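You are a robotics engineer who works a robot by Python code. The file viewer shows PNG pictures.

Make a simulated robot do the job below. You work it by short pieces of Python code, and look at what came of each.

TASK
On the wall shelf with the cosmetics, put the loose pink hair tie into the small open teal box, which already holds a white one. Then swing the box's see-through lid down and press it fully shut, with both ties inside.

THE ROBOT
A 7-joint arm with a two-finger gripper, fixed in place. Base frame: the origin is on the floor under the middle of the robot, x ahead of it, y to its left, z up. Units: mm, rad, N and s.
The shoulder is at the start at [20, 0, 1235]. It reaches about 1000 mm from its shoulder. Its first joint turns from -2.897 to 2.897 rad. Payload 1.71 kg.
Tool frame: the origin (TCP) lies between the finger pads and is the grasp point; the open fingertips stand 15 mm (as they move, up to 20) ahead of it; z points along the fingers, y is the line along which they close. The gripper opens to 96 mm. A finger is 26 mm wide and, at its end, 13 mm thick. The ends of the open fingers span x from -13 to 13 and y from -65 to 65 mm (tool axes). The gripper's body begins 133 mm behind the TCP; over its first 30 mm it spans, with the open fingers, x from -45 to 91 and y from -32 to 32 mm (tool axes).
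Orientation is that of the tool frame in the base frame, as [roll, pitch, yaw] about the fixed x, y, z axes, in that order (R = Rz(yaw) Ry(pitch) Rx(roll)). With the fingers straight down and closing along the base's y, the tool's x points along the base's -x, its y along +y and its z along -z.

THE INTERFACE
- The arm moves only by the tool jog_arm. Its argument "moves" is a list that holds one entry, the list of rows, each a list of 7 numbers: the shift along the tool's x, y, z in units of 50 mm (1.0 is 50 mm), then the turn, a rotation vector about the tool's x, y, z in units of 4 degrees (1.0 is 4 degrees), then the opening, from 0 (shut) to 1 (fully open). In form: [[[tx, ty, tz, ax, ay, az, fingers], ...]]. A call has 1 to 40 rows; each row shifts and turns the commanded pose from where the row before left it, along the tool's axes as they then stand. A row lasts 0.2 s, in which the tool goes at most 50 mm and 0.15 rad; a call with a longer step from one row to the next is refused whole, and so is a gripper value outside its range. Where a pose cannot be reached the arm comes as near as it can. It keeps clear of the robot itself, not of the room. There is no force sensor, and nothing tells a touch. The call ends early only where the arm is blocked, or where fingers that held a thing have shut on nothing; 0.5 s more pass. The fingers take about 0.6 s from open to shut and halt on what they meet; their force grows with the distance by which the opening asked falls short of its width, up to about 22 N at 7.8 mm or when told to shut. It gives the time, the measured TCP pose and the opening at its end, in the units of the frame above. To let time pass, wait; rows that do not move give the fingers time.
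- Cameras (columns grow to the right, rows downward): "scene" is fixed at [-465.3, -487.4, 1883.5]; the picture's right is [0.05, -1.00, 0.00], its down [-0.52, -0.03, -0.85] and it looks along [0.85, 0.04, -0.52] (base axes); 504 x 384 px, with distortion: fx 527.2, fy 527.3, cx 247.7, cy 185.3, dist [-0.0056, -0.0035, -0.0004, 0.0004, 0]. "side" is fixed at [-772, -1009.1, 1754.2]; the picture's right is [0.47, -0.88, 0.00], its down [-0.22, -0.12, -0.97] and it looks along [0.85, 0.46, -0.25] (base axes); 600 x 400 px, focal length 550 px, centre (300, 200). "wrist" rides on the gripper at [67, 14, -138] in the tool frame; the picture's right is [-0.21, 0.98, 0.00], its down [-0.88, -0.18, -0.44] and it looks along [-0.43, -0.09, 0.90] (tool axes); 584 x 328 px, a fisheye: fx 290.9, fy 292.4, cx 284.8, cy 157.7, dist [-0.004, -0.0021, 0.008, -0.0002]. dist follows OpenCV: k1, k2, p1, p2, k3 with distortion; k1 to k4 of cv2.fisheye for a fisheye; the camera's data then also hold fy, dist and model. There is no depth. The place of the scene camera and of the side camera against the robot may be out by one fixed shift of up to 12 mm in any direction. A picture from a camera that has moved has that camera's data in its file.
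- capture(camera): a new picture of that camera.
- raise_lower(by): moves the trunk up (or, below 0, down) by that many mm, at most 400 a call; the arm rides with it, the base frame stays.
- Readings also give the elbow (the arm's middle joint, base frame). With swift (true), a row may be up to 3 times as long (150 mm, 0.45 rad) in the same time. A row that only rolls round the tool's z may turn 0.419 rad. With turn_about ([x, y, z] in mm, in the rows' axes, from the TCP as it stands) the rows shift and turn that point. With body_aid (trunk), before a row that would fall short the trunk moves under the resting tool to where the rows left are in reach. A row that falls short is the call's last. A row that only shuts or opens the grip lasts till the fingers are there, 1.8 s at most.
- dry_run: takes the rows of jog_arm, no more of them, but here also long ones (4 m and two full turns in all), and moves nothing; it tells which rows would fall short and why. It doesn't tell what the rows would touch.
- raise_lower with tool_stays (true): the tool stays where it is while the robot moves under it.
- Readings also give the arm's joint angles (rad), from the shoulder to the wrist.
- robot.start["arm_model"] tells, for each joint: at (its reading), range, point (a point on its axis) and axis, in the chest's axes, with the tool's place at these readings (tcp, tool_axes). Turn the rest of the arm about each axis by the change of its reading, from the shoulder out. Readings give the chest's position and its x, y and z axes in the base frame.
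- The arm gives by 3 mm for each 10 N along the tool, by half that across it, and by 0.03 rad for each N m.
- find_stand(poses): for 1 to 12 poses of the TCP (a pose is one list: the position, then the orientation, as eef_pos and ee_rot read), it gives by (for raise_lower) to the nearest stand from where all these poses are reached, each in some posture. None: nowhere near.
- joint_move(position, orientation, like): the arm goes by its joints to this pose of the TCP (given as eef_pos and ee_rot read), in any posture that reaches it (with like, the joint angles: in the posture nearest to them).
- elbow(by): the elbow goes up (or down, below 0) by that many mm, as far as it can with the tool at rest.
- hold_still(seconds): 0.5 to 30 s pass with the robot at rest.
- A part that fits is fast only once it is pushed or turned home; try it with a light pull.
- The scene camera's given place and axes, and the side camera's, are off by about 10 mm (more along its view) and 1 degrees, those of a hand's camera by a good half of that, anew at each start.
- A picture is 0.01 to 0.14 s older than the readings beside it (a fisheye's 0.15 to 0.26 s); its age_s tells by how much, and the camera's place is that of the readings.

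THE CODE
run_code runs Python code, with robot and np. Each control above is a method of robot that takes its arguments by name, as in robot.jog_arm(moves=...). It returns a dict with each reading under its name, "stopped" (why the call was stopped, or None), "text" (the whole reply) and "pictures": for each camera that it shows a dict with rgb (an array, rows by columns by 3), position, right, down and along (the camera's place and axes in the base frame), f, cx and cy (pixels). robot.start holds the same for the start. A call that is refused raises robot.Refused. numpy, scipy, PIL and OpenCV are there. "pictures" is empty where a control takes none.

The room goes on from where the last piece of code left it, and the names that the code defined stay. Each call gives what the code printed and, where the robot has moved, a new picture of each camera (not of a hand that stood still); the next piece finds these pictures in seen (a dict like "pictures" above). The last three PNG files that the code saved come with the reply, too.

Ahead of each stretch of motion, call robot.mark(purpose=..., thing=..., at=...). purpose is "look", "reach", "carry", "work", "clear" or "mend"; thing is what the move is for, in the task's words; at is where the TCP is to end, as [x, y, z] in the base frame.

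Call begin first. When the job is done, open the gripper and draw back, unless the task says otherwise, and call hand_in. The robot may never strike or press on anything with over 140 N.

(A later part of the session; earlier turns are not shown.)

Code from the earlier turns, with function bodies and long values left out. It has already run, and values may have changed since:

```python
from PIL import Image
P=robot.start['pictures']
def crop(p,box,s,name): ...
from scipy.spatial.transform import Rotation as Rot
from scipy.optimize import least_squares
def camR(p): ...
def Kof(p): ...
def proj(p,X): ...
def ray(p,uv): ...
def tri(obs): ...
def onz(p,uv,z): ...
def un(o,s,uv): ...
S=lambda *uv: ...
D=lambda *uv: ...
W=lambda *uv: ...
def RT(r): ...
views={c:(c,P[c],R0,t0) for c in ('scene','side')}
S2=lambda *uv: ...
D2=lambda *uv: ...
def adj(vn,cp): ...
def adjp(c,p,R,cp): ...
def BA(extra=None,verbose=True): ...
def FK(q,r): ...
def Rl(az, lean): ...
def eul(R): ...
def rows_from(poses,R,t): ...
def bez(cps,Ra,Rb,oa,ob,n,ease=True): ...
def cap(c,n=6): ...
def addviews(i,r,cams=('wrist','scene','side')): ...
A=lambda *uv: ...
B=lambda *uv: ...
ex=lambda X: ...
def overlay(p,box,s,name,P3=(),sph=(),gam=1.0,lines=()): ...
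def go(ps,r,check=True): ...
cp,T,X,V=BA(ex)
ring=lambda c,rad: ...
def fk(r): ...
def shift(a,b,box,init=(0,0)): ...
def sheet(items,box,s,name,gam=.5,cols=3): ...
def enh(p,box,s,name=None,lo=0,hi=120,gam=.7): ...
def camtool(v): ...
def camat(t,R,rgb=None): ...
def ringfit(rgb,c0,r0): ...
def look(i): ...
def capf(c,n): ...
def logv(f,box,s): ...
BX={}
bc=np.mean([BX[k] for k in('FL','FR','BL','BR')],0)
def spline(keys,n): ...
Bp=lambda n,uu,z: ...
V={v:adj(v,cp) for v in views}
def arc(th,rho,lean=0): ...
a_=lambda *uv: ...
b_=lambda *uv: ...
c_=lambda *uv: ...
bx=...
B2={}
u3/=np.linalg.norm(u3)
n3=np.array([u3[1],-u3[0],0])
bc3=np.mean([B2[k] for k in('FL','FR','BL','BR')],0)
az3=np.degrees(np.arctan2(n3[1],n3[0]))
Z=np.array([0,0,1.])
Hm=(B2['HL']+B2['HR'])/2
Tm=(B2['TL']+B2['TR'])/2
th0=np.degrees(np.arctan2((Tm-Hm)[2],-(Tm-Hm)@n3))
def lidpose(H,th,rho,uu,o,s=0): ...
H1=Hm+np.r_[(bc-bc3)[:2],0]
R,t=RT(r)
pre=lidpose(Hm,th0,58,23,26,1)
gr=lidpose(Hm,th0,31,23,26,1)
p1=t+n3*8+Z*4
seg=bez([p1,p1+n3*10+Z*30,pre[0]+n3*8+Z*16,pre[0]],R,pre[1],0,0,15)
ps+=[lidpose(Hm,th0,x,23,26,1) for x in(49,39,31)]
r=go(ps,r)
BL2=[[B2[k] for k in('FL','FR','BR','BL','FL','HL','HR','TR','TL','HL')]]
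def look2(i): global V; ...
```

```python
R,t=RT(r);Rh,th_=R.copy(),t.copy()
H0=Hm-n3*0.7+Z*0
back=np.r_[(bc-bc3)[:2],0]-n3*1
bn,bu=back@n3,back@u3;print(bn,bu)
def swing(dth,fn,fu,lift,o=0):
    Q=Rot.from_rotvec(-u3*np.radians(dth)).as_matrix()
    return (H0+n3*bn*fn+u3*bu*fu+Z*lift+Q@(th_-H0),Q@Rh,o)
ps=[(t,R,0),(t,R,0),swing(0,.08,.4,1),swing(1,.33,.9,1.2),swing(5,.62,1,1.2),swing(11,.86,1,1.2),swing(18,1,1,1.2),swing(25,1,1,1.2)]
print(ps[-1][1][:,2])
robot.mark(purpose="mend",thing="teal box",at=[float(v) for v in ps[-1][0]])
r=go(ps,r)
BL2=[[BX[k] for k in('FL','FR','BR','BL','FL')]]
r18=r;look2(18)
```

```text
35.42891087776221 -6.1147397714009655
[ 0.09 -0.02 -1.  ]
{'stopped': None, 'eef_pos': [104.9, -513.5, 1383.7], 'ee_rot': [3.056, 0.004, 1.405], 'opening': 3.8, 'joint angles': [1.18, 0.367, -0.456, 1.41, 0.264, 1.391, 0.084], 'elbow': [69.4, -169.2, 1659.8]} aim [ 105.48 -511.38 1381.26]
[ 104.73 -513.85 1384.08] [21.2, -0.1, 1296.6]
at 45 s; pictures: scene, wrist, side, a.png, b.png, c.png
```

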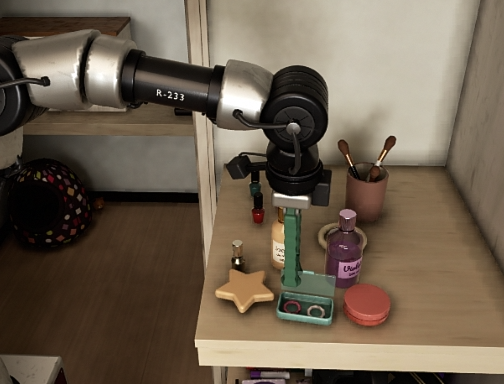

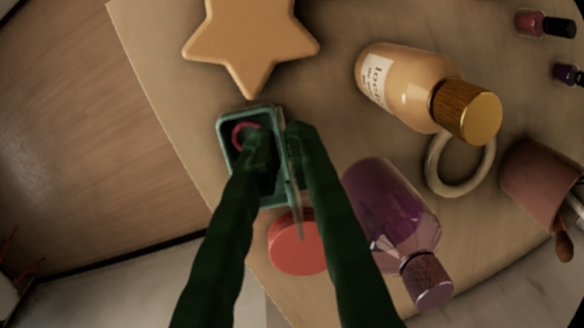

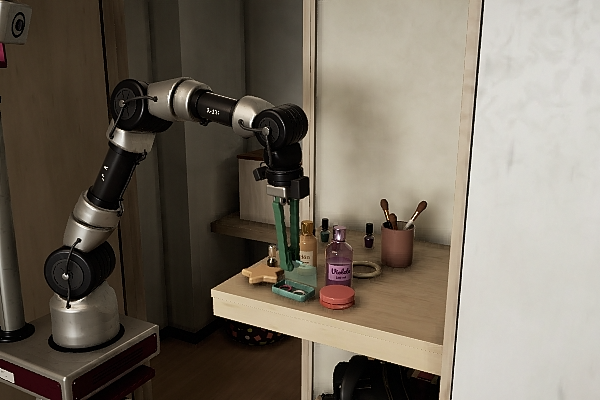

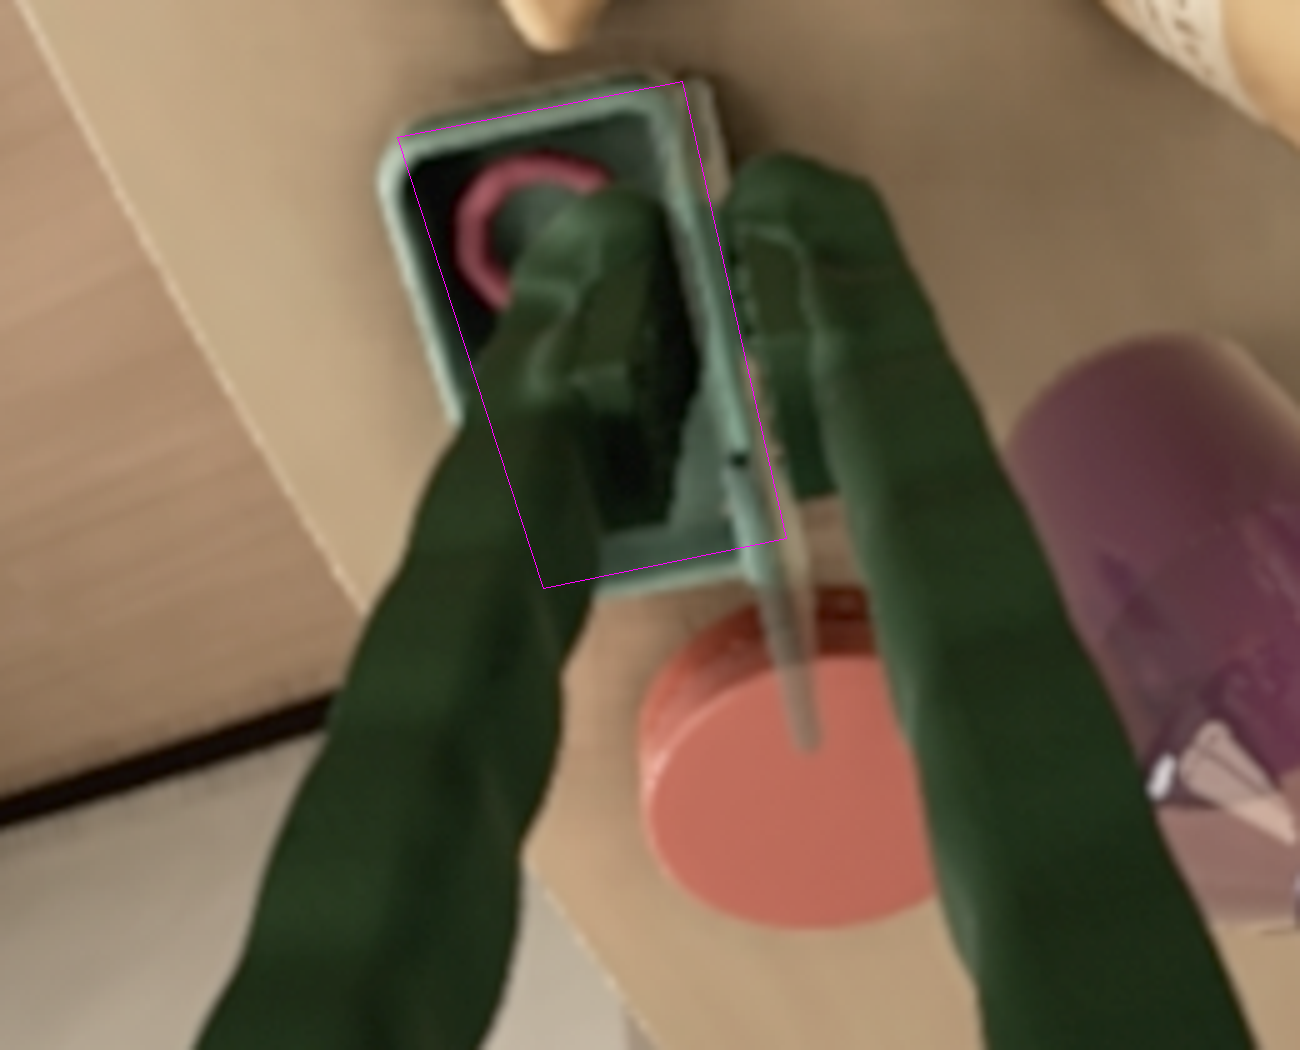

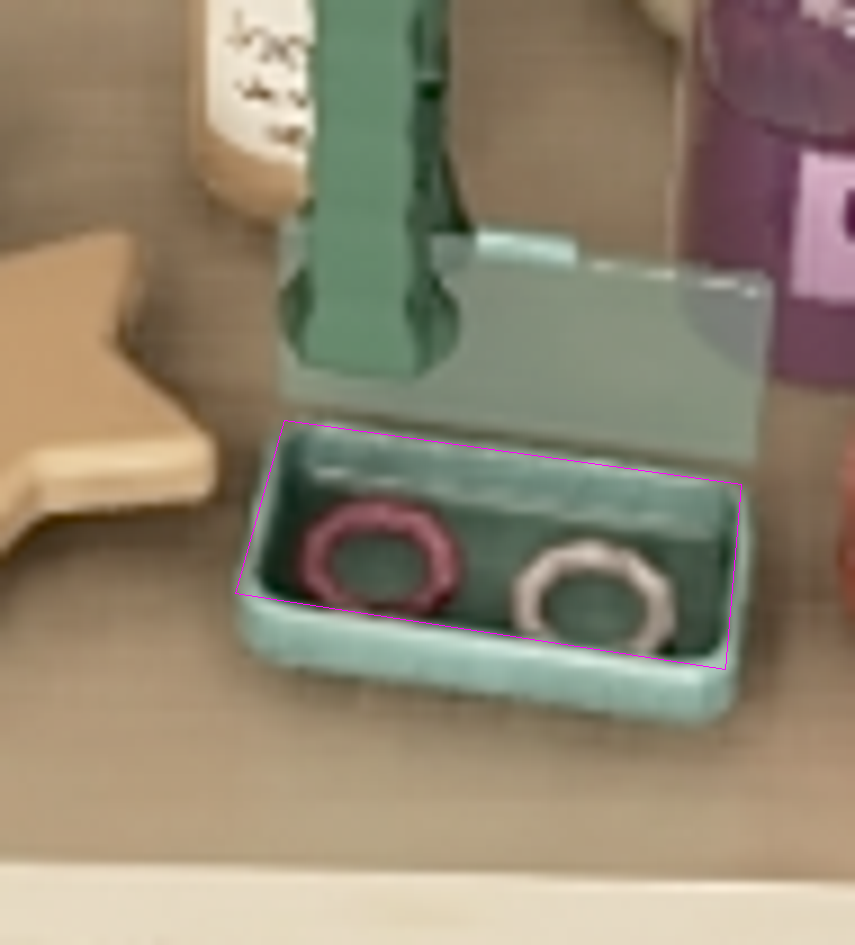

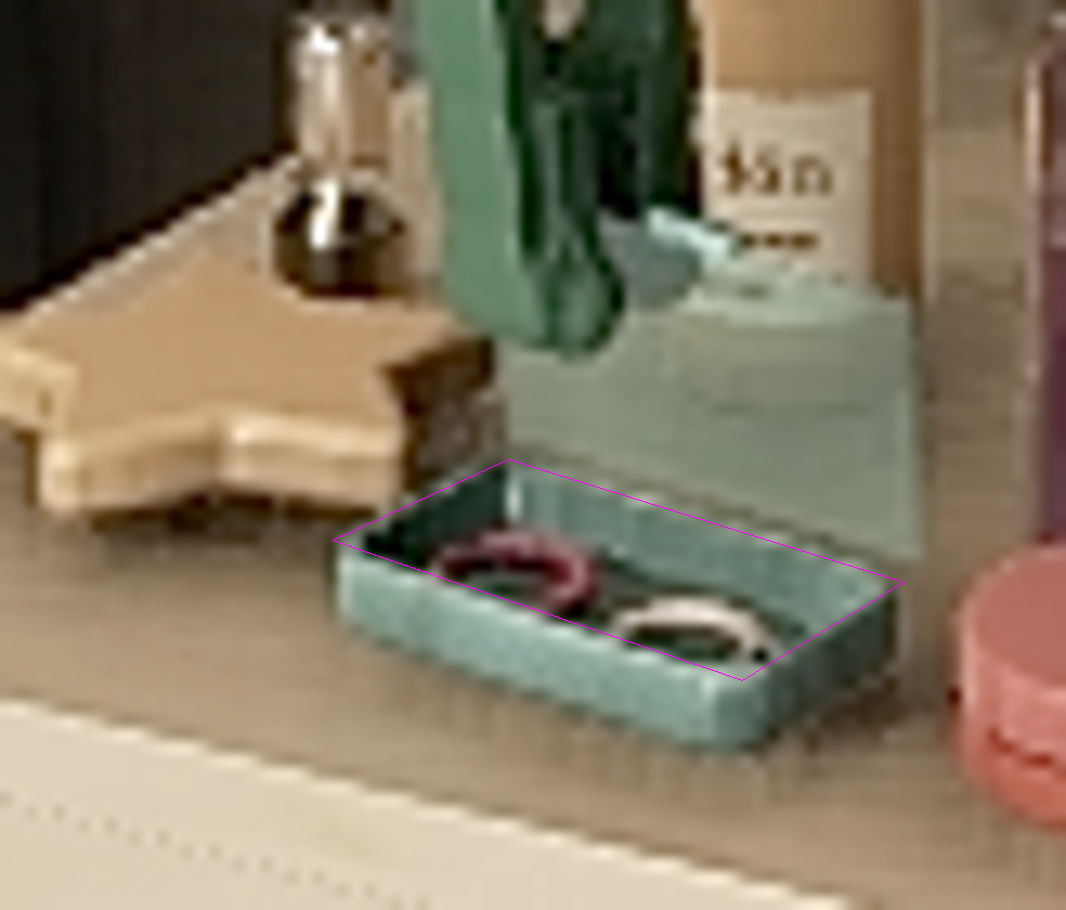

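```python
def gofrom(ps,last):
    rows=rows_from(ps,last[1],last[0]);d=robot.dry_run(moves=[rows])
    assert 'every row' in d['text'],d['text']
    r=robot.jog_arm(moves=[rows]);print({k:r[k] for k in('stopped','eef_pos','ee_rot','opening','joint angles','elbow')},'aim',ps[-1][0]);return r
last=ps[-1]
ps=[swing(d,1,1,l) for d,l in((30,1.1),(37,1),(44,.8),(51,.6),(58,.5),(64,.4),(68,.3))]+[swing(68,1,1,.3,12.6)]
robot.mark(purpose="work",thing="see-through lid",at=[float(v) for v in ps[-1][0]])
r=gofrom(ps,last);last=ps[-1]
r19=r;look2(19)
```

```text
{'stopped': None, 'eef_pos': [74.4, -508.0, 1368.9], 'ee_rot': [2.302, 0.004, 1.401], 'opening': 12.7, 'joint angles': [1.62, 0.394, -0.368, 1.669, 0.97, 1.471, -0.531], 'elbow': [-1.8, -189.4, 1658.0]} aim [  75.69 -506.22 1366.83]
[  75.   -508.79 1369.05] [21.4, 0.1, 1296.6]
at 47 s; pictures: scene, wrist, side, a.png, b.png, c.png
```

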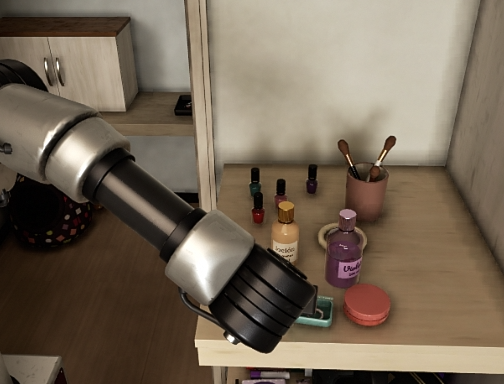

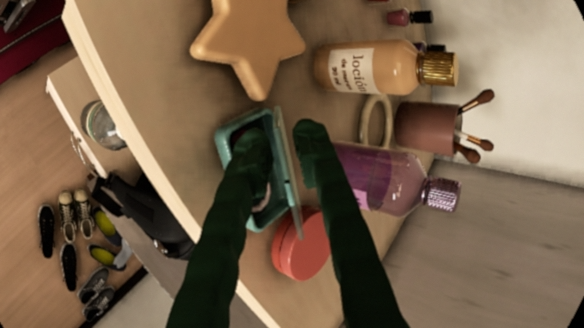

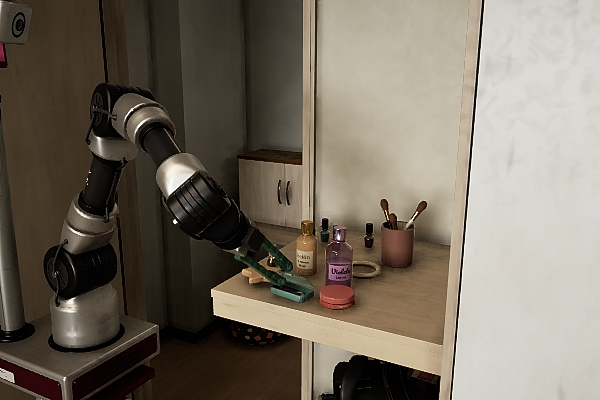

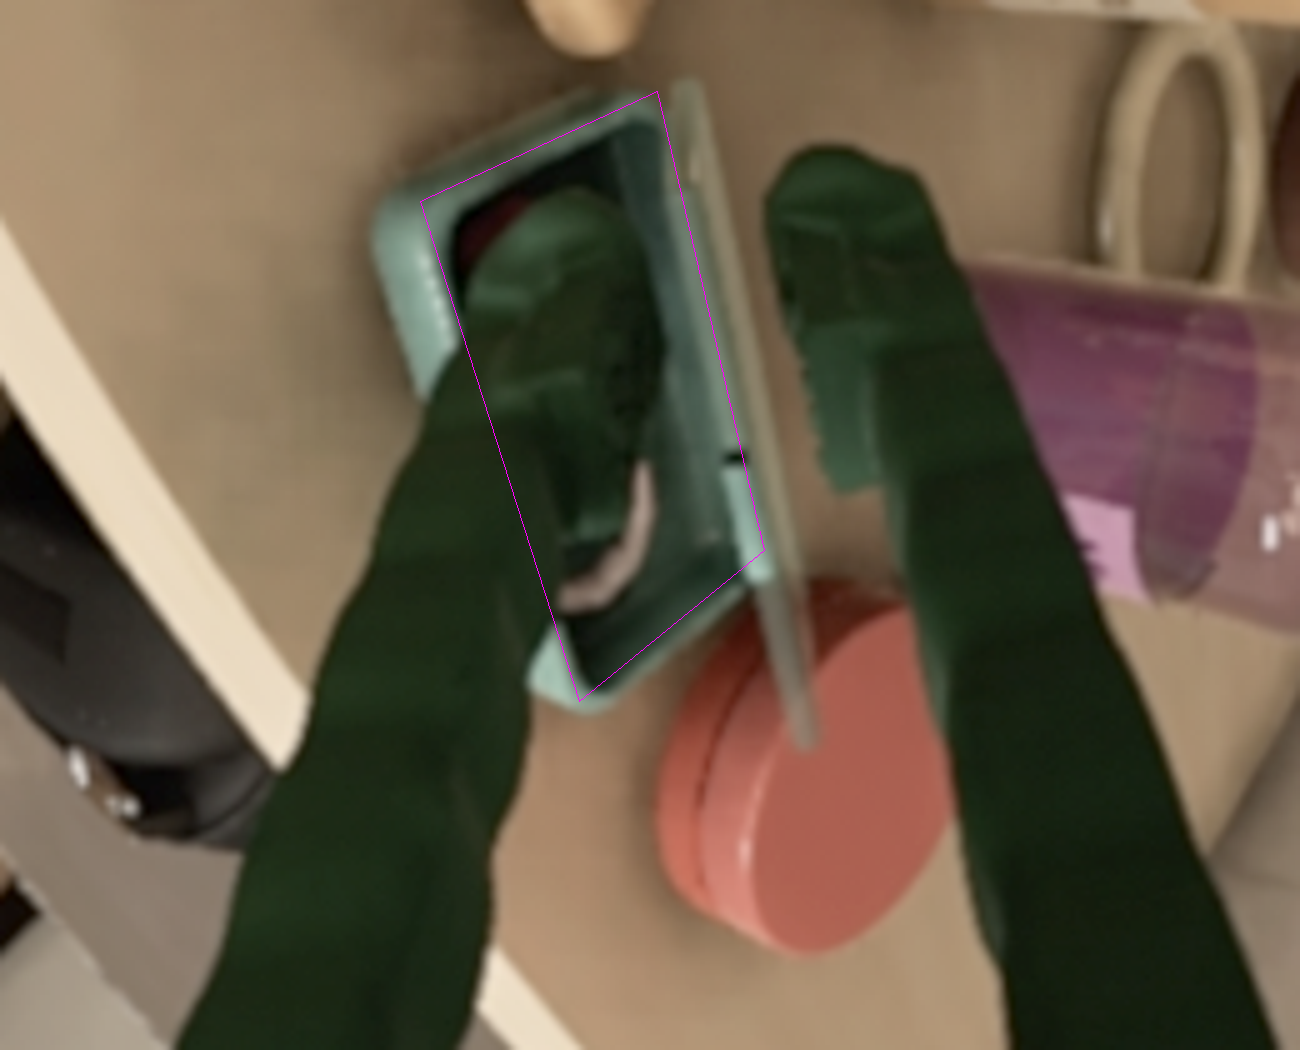

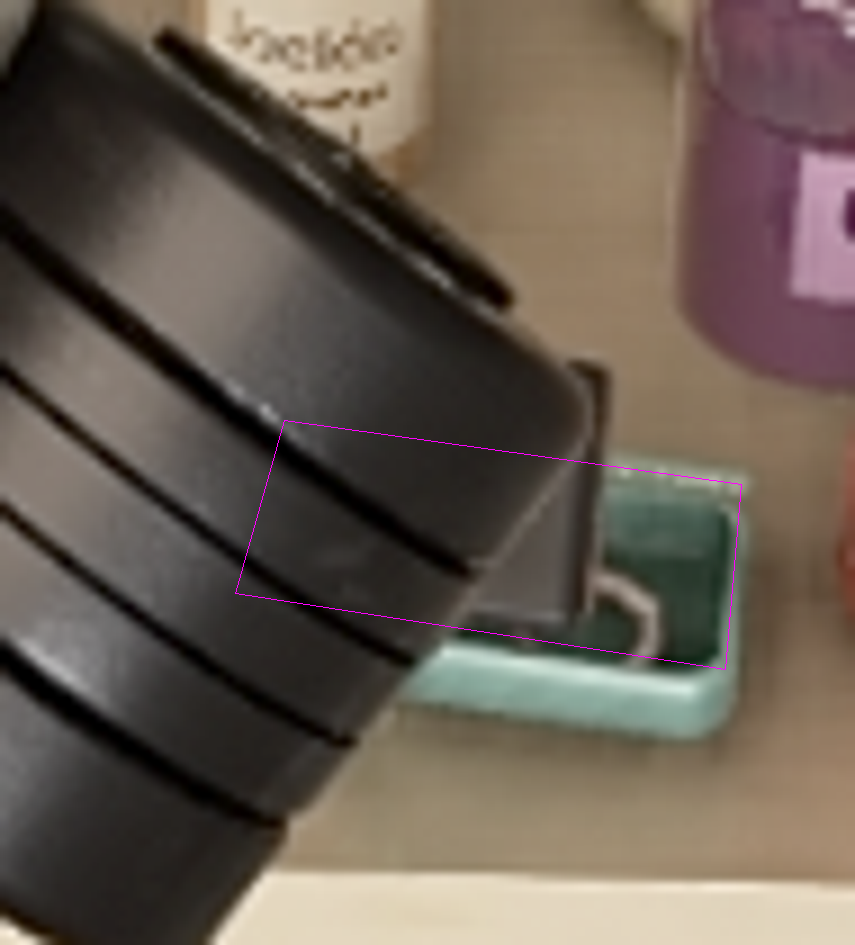

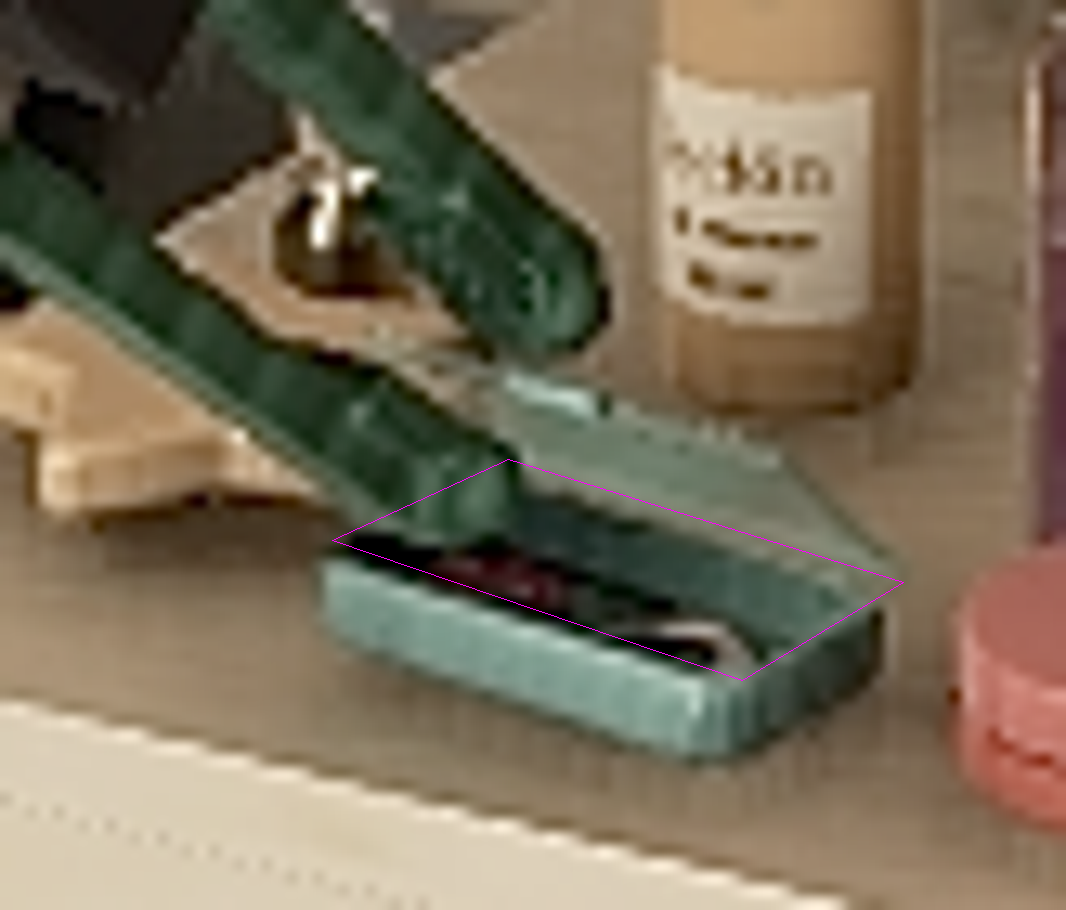

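```python
sh=shift(views['d13'][1],views['d19'][1],(273,289,313,303),(-1,0))[1];sh2=shift(views['s13'][1],views['s19'][1],(315,316,336,328),(0,2))[1]
q=BX['FR']-Z*5;dq=tri([(V['side'],proj(V['side'],q)[0]+sh),(V['scene'],proj(V['scene'],q)[0]+sh2)])[0]-q
dq2=onz(V['scene'],proj(V['scene'],q)[0]+sh2,q[2])-q;print(dq,dq2)
bc4=bc+dq2
def Apose(n,uu,z,lean,o=0):
    a=np.radians(90-lean);d=-np.cos(a)*n3+np.sin(a)*Z;m=np.sin(a)*n3+np.cos(a)*Z;R_=np.c_[u3,m,-d]
    return (np.r_[(bc4+n*n3+uu*u3)[:2],z]-R_@[0,-7,13.2],R_,o)
R,t=RT(r);t=(t+fk(r)[0])/2
A0=t+R@[0,-7,13.2];print((A0-bc4)@n3,(A0-bc4)@u3,A0[2])
ps=[(t-R[:,2]*10,R,12.6),(t-R[:,2]*23,R,12.6),Apose(-24,17,1378,43,12.6),Apose(-15,10,1383,36,0),Apose(-5,3,1381,29,0),Apose(2,0,1374,23,0),Apose(2.9,0,1366,19),Apose(-1.9,0,1360,18),Apose(-6,0,1352.6,18),Apose(-8,0,1348,18),Apose(-9,0,1344.8,18)]
robot.mark(purpose="work",thing="see-through lid",at=[float(v) for v in ps[-1][0]])
r=gofrom(ps,(t,R));last=ps[-1]
BL2=[[BX[k]+dq2 for k in('FL','FR','BR','BL','FL')]]
r20=r;look2(20)
```

```text
[-4.14  0.56 -0.83] [-4.76  0.61  0.  ]
-2.346634348536426 23.14869840646547 1354.95025986271
{'stopped': None, 'eef_pos': [73.2, -531.1, 1361.8], 'ee_rot': [2.828, 0.003, 1.394], 'opening': 0.0, 'joint angles': [1.36, 0.401, -0.443, 1.461, 0.513, 1.354, -0.148], 'elbow': [42.7, -190.8, 1653.0]} aim [  71.8  -531.43 1359.52]
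[  73.94 -531.79 1362.86] [21.5, 0.9, 1296.3]
at 50 s; pictures: scene, wrist, side, a.png, b.png, c.png
```

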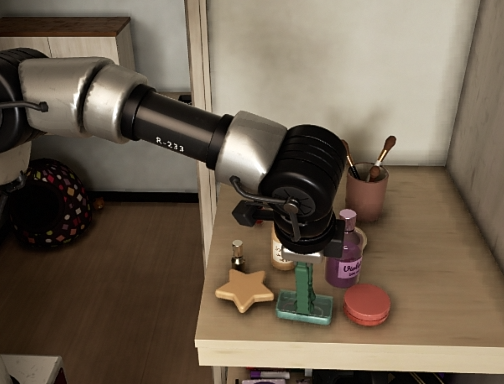

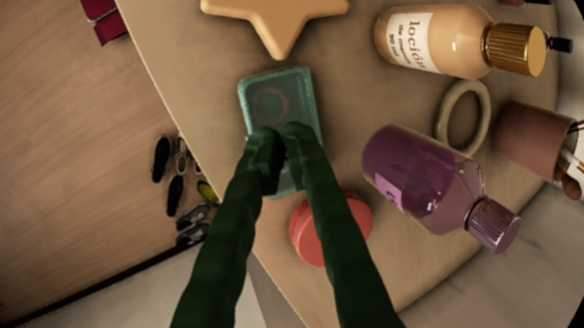

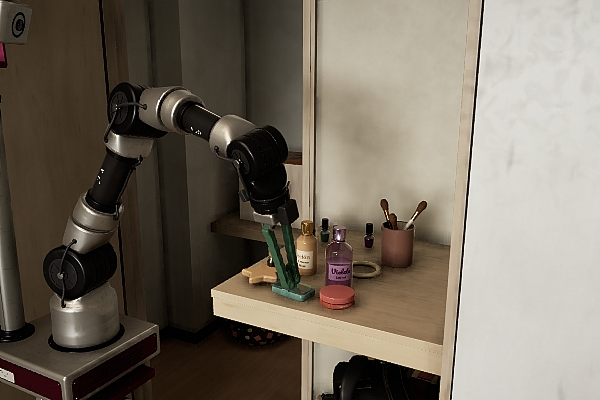

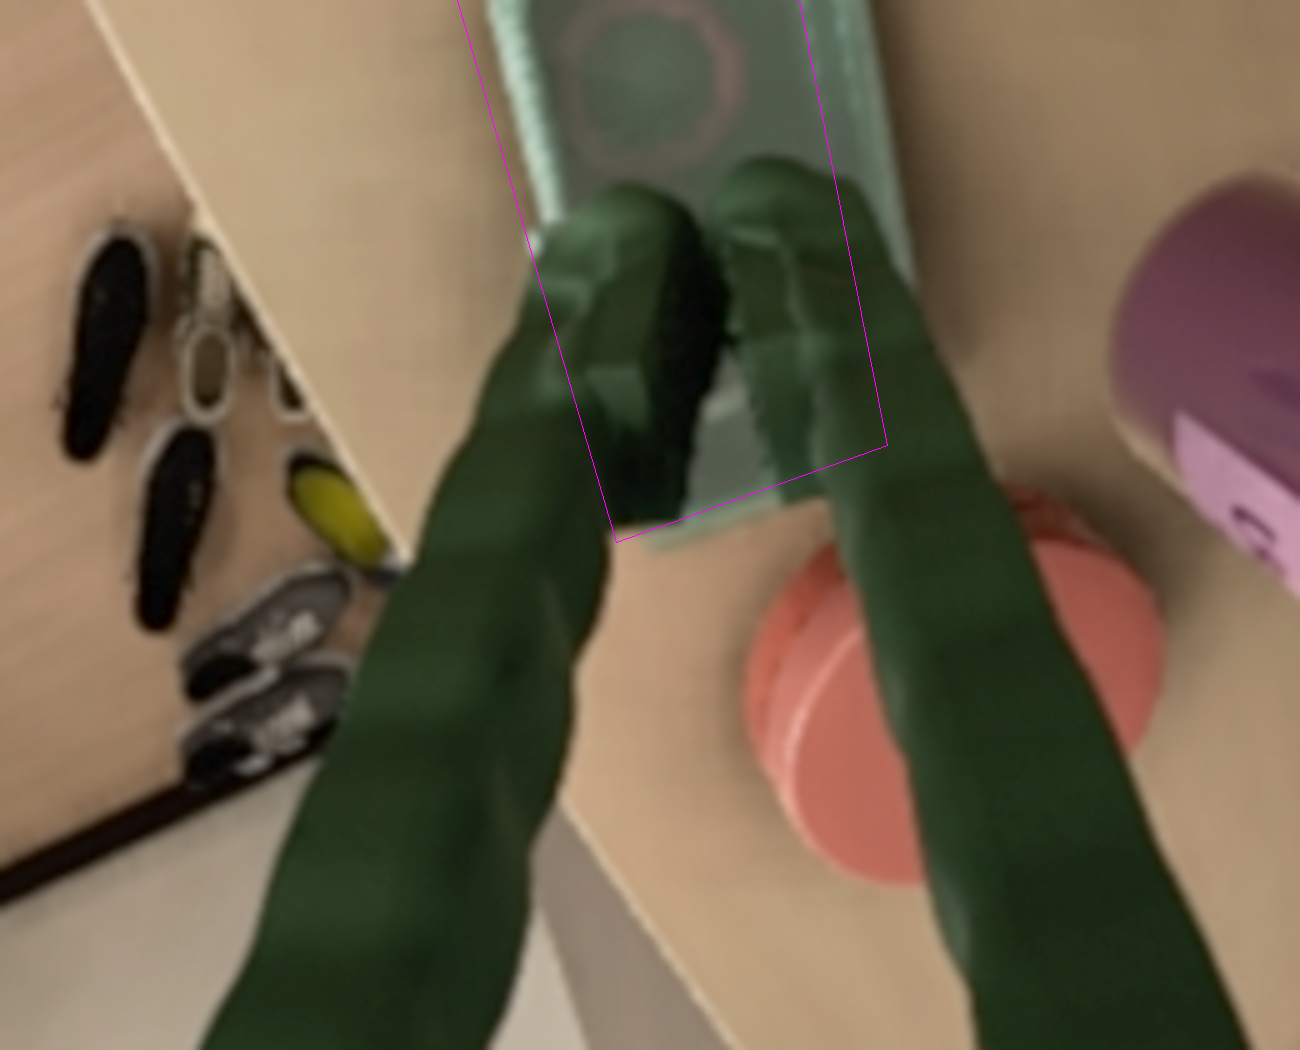

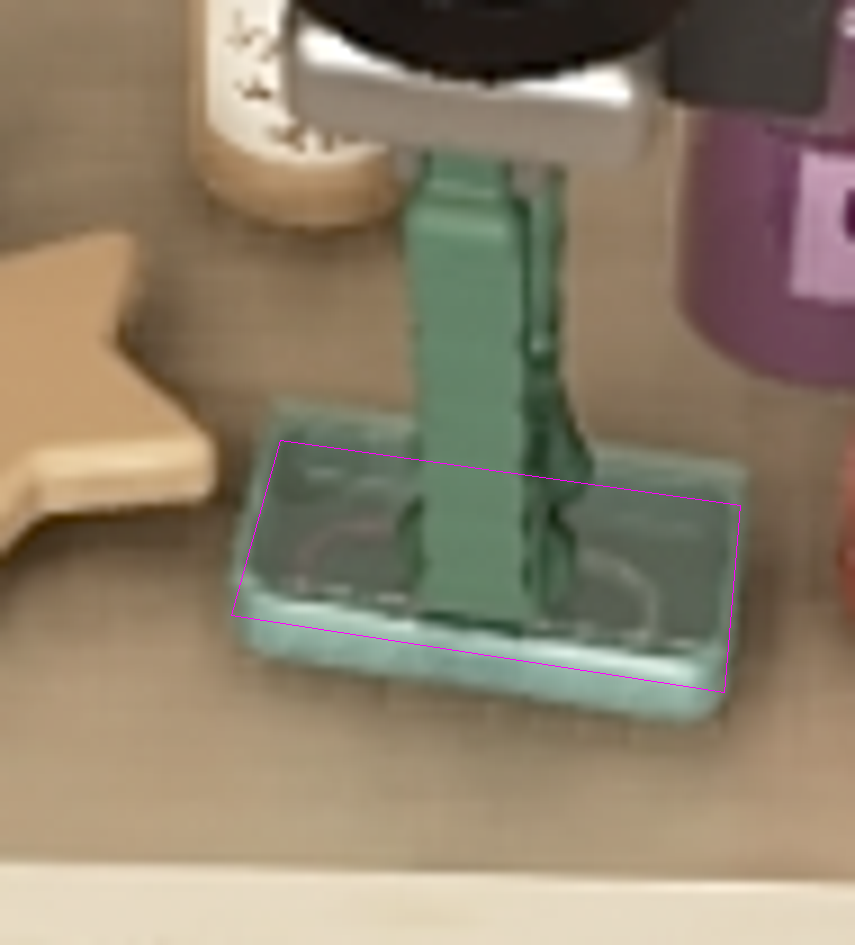

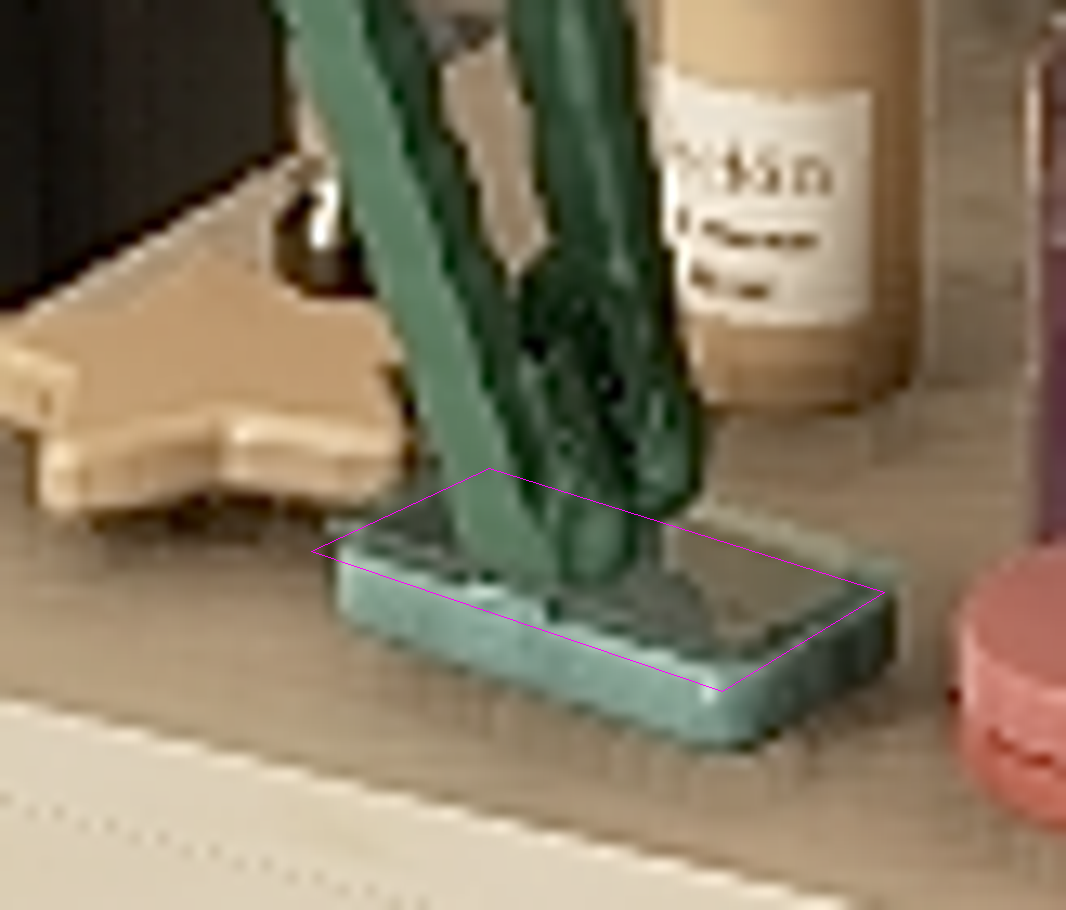

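```python
ps=[Apose(-9,0,1342.8,18),Apose(-9,0,1340.8,18),Apose(-9,0,1340.8,18)]
robot.mark(purpose="work",thing="see-through lid",at=[float(v) for v in ps[-1][0]])
r=gofrom(ps,last);last=ps[-1]
r21=r;addviews(21,r);print(fk(r)[0],r['chest position'])
print('finger',shift(views['d20'][1],views['d21'][1],(274,255,302,283)))
Image.fromarray(np.hstack([enh(views[v][1],(228,55,328,145),7,hi=230,gam=.8) for v in('w20','w21')])).save('a.png')
Image.fromarray(np.vstack([enh(views[v][1],(268,284,342,330),12,hi=230,gam=.8) for v in('s20','s21')])).save('b.png')
Image.fromarray(np.vstack([enh(views[v][1],(266,274,320,306),17,hi=230,gam=.8) for v in('d20','d21')])).save('c.png')
```

```text
{'stopped': None, 'eef_pos': [72.9, -531.1, 1361.5], 'ee_rot': [2.826, 0.005, 1.393], 'opening': 0.0, 'joint angles': [1.36, 0.401, -0.443, 1.463, 0.513, 1.353, -0.15], 'elbow': [42.7, -190.8, 1653.0]} aim [  71.8  -531.43 1355.52]
[  73.85 -531.47 1362.19] [21.3, 1.4, 1296.3]
finger (0.9810420529589381, array([-0.16,  0.19]))
at 51 s; pictures: scene, wrist, side, a.png, b.png, c.png
```

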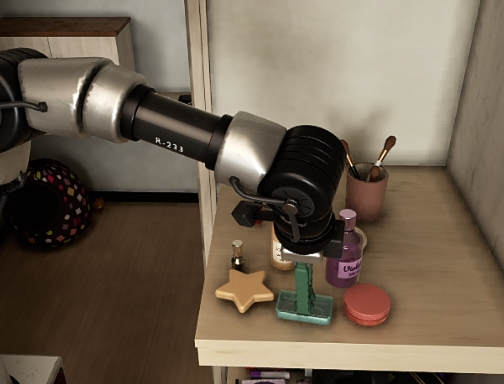

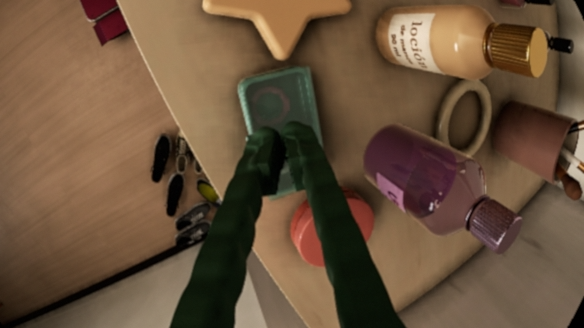

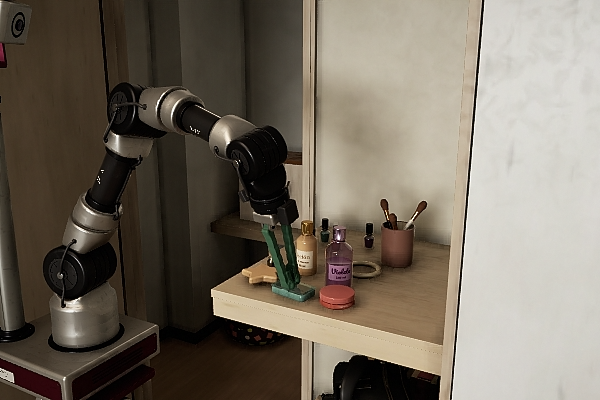

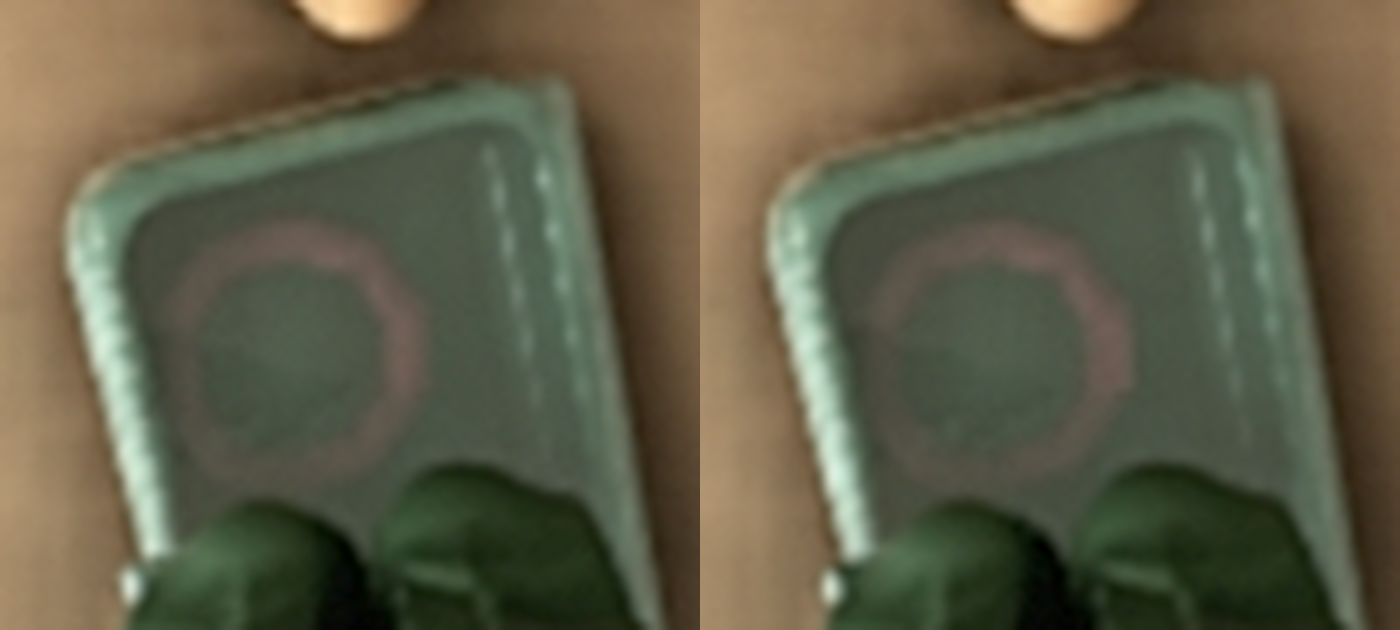

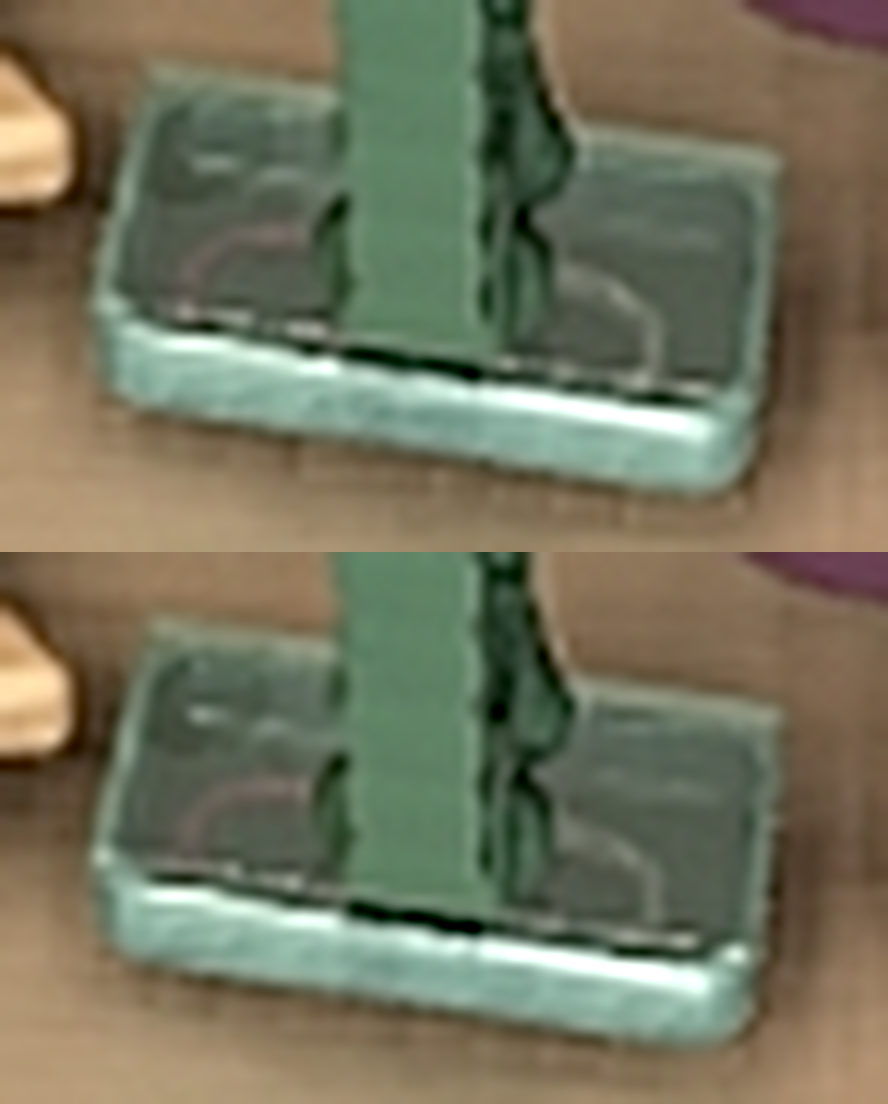

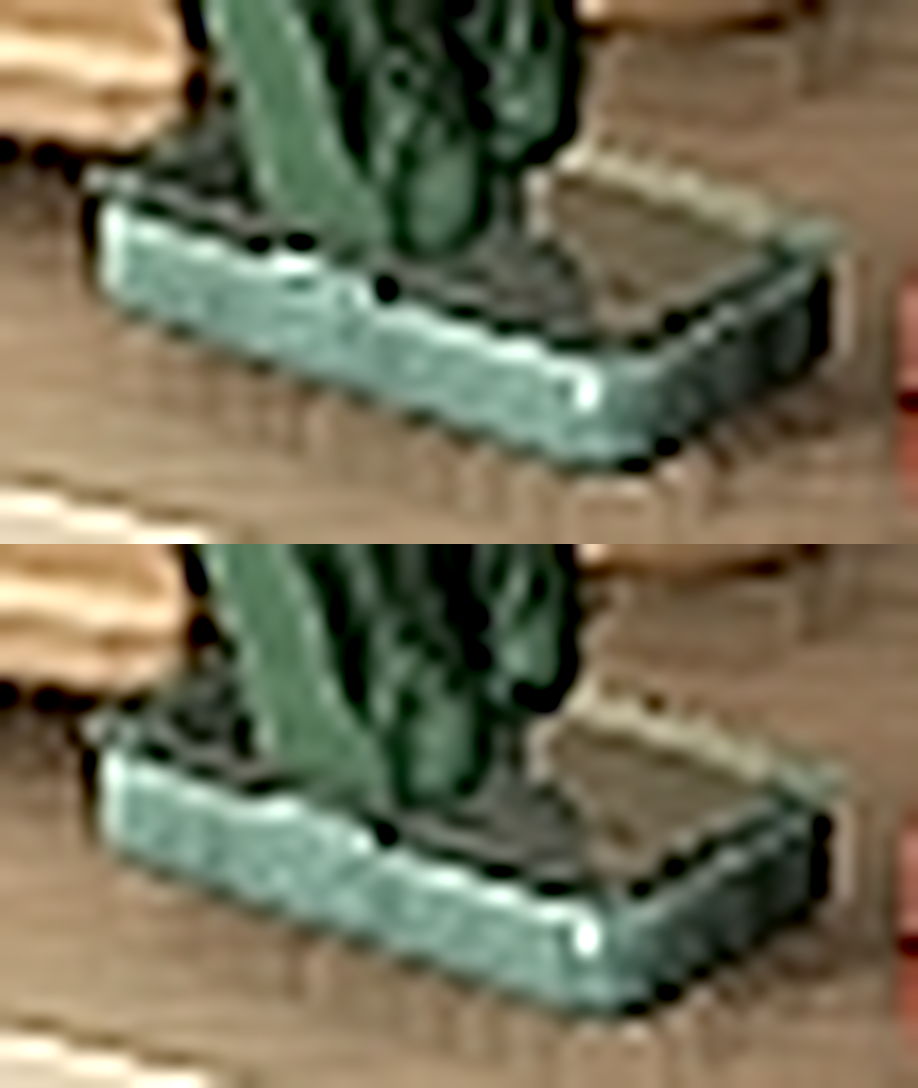

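```python
s_=lambda *uv:un((268,284),12,uv);d_=lambda *uv:un((266,274),17,uv);w_=lambda *uv:un((228,55),7,uv)
V={v:adj(v,cp) for v in views}
lo=[('scene',(0,1),s_(148,67)),('scene',(0,-1),s_(780,157)),('scene',(1,1),s_(93,303)),('scene',(1,-1),s_(752,405)),('side',(1,1),d_(82,184)),('side',(0,-1),d_(840,234))]
def lidpts(x,ab):
    a=np.radians(x[3]);nn=np.array([np.cos(a),np.sin(a),0]);uu=np.array([-nn[1],nn[0],0]);th=np.radians(x[4])
    return x[:3]+ab[1]*38.7*uu+ab[0]*40.3*(-np.cos(th)*nn+np.sin(th)*Z)
s=least_squares(lambda x:np.ravel([proj(V[v],lidpts(x,ab))[0]-uv for v,ab,uv in lo]),[103,-536,1337,-9.5,0]);print(s.x,s.fun)
for name,v,box,sc in(('a.png','w21',(228,55,338,205),7),('b.png','s21',(268,284,342,330),14),('c.png','d21',(266,274,320,306),20)):
    x=s.x.copy();x[4]=0
    overlay(V[v],box,sc,name,[lidpts(x,ab) for ab in((0,1),(0,-1),(1,-1),(1,1))],[],.8)
```

```text
[ 103.3  -535.98 1336.56   -9.97   -1.25] [-0.22  0.1   0.16  0.15 -0.44  0.32 -0.02  0.12  0.25 -0.48  0.67 -0.24]
at 51 s; pictures: a.png, b.png, c.png
```

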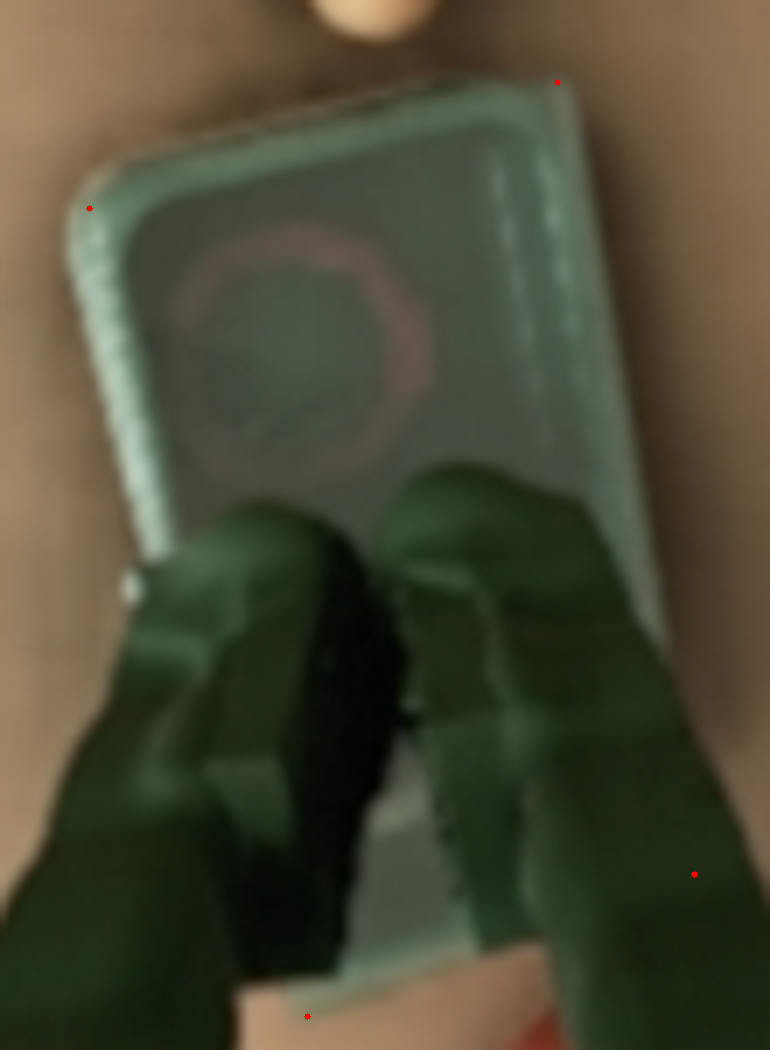

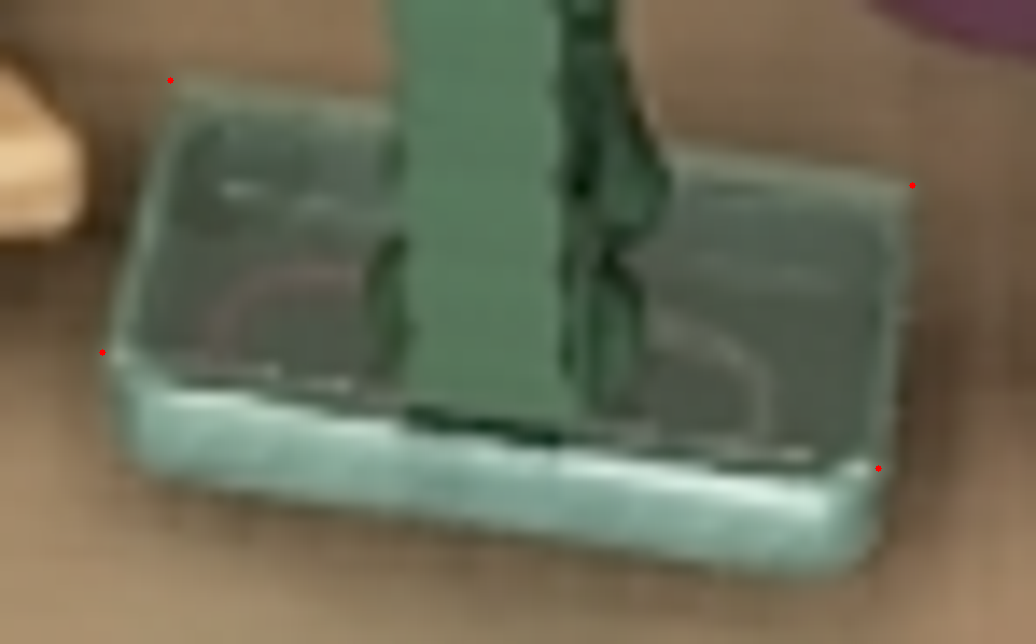

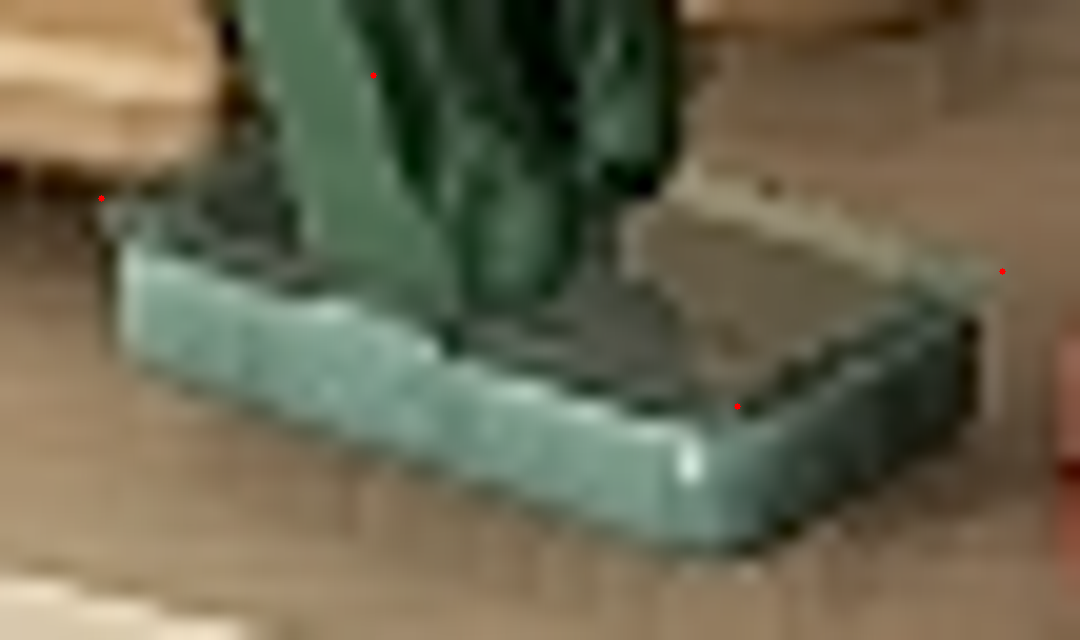

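```python
t,R=last[0],last[1]
end=t+Z*135-n3*30
robot.mark(purpose="clear",thing="teal box",at=[float(v) for v in end])
ps=[(t+Z*8,R,0),(t+Z*24-n3*2,R,0),(t+Z*52-n3*8,R,30),(t+Z*85-n3*17,R,65),(t+Z*116-n3*25,R,96),(end,R,96)]
r=gofrom(ps,last);last=ps[-1]
r22=r;addviews(22,r);V={v:adj(v,cp) for v in views}
x=s.x.copy();x[4]=0;cs=[lidpts(x,ab) for ab in((0,1),(0,-1),(1,-1),(1,1))]
c=proj(V['w22'],bc)[0].astype(int)
overlay(V['w22'],(c[0]-55,max(c[1]-55,0),c[0]+55,c[1]+55),9,'a.png',cs,[],.8)
Image.fromarray(np.vstack([enh(views[v][1],(268,284,342,330),12,hi=230,gam=.8) for v in('s21','s22')])).save('b.png')
Image.fromarray(np.vstack([enh(views[v][1],(266,274,320,306),17,hi=230,gam=.8) for v in('d21','d22')])).save('c.png')
for k,b in {'star':(220,270,270,316),'compact':(342,283,392,328),'violet':(328,207,364,260),'lotion':(270,200,300,260),'cup':(338,134,398,222),'polish':(246,162,320,200),'lipstick':(229,238,246,268)}.items(): print(k,shift(P['scene'],views['s22'][1],b))
```

```text
{'stopped': None, 'eef_pos': [43.9, -526.0, 1489.2], 'ee_rot': [2.828, -0.004, 1.394], 'opening': 95.7, 'joint angles': [1.456, 0.417, -0.468, 1.056, 0.517, 1.742, -0.063], 'elbow': [25.8, -195.0, 1651.9]} aim [  42.24 -526.31 1490.52]
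star (0.9743364076347572, array([-4.15, -1.11]))
compact (0.9926007502568915, array([0.01, 0.03]))
violet (0.9770684909577801, array([-0.04,  0.04]))
lotion (0.9410935144722371, array([-0.32, -0.  ]))
cup (0.8244246432629654, array([0.11, 0.02]))
polish (0.42615839913440345, array([ 0.83, -0.8 ]))
lipstick (0.9968303976822471, array([-0.02, -0.01]))
at 52 s; pictures: scene, wrist, side, a.png, b.png, c.png
```

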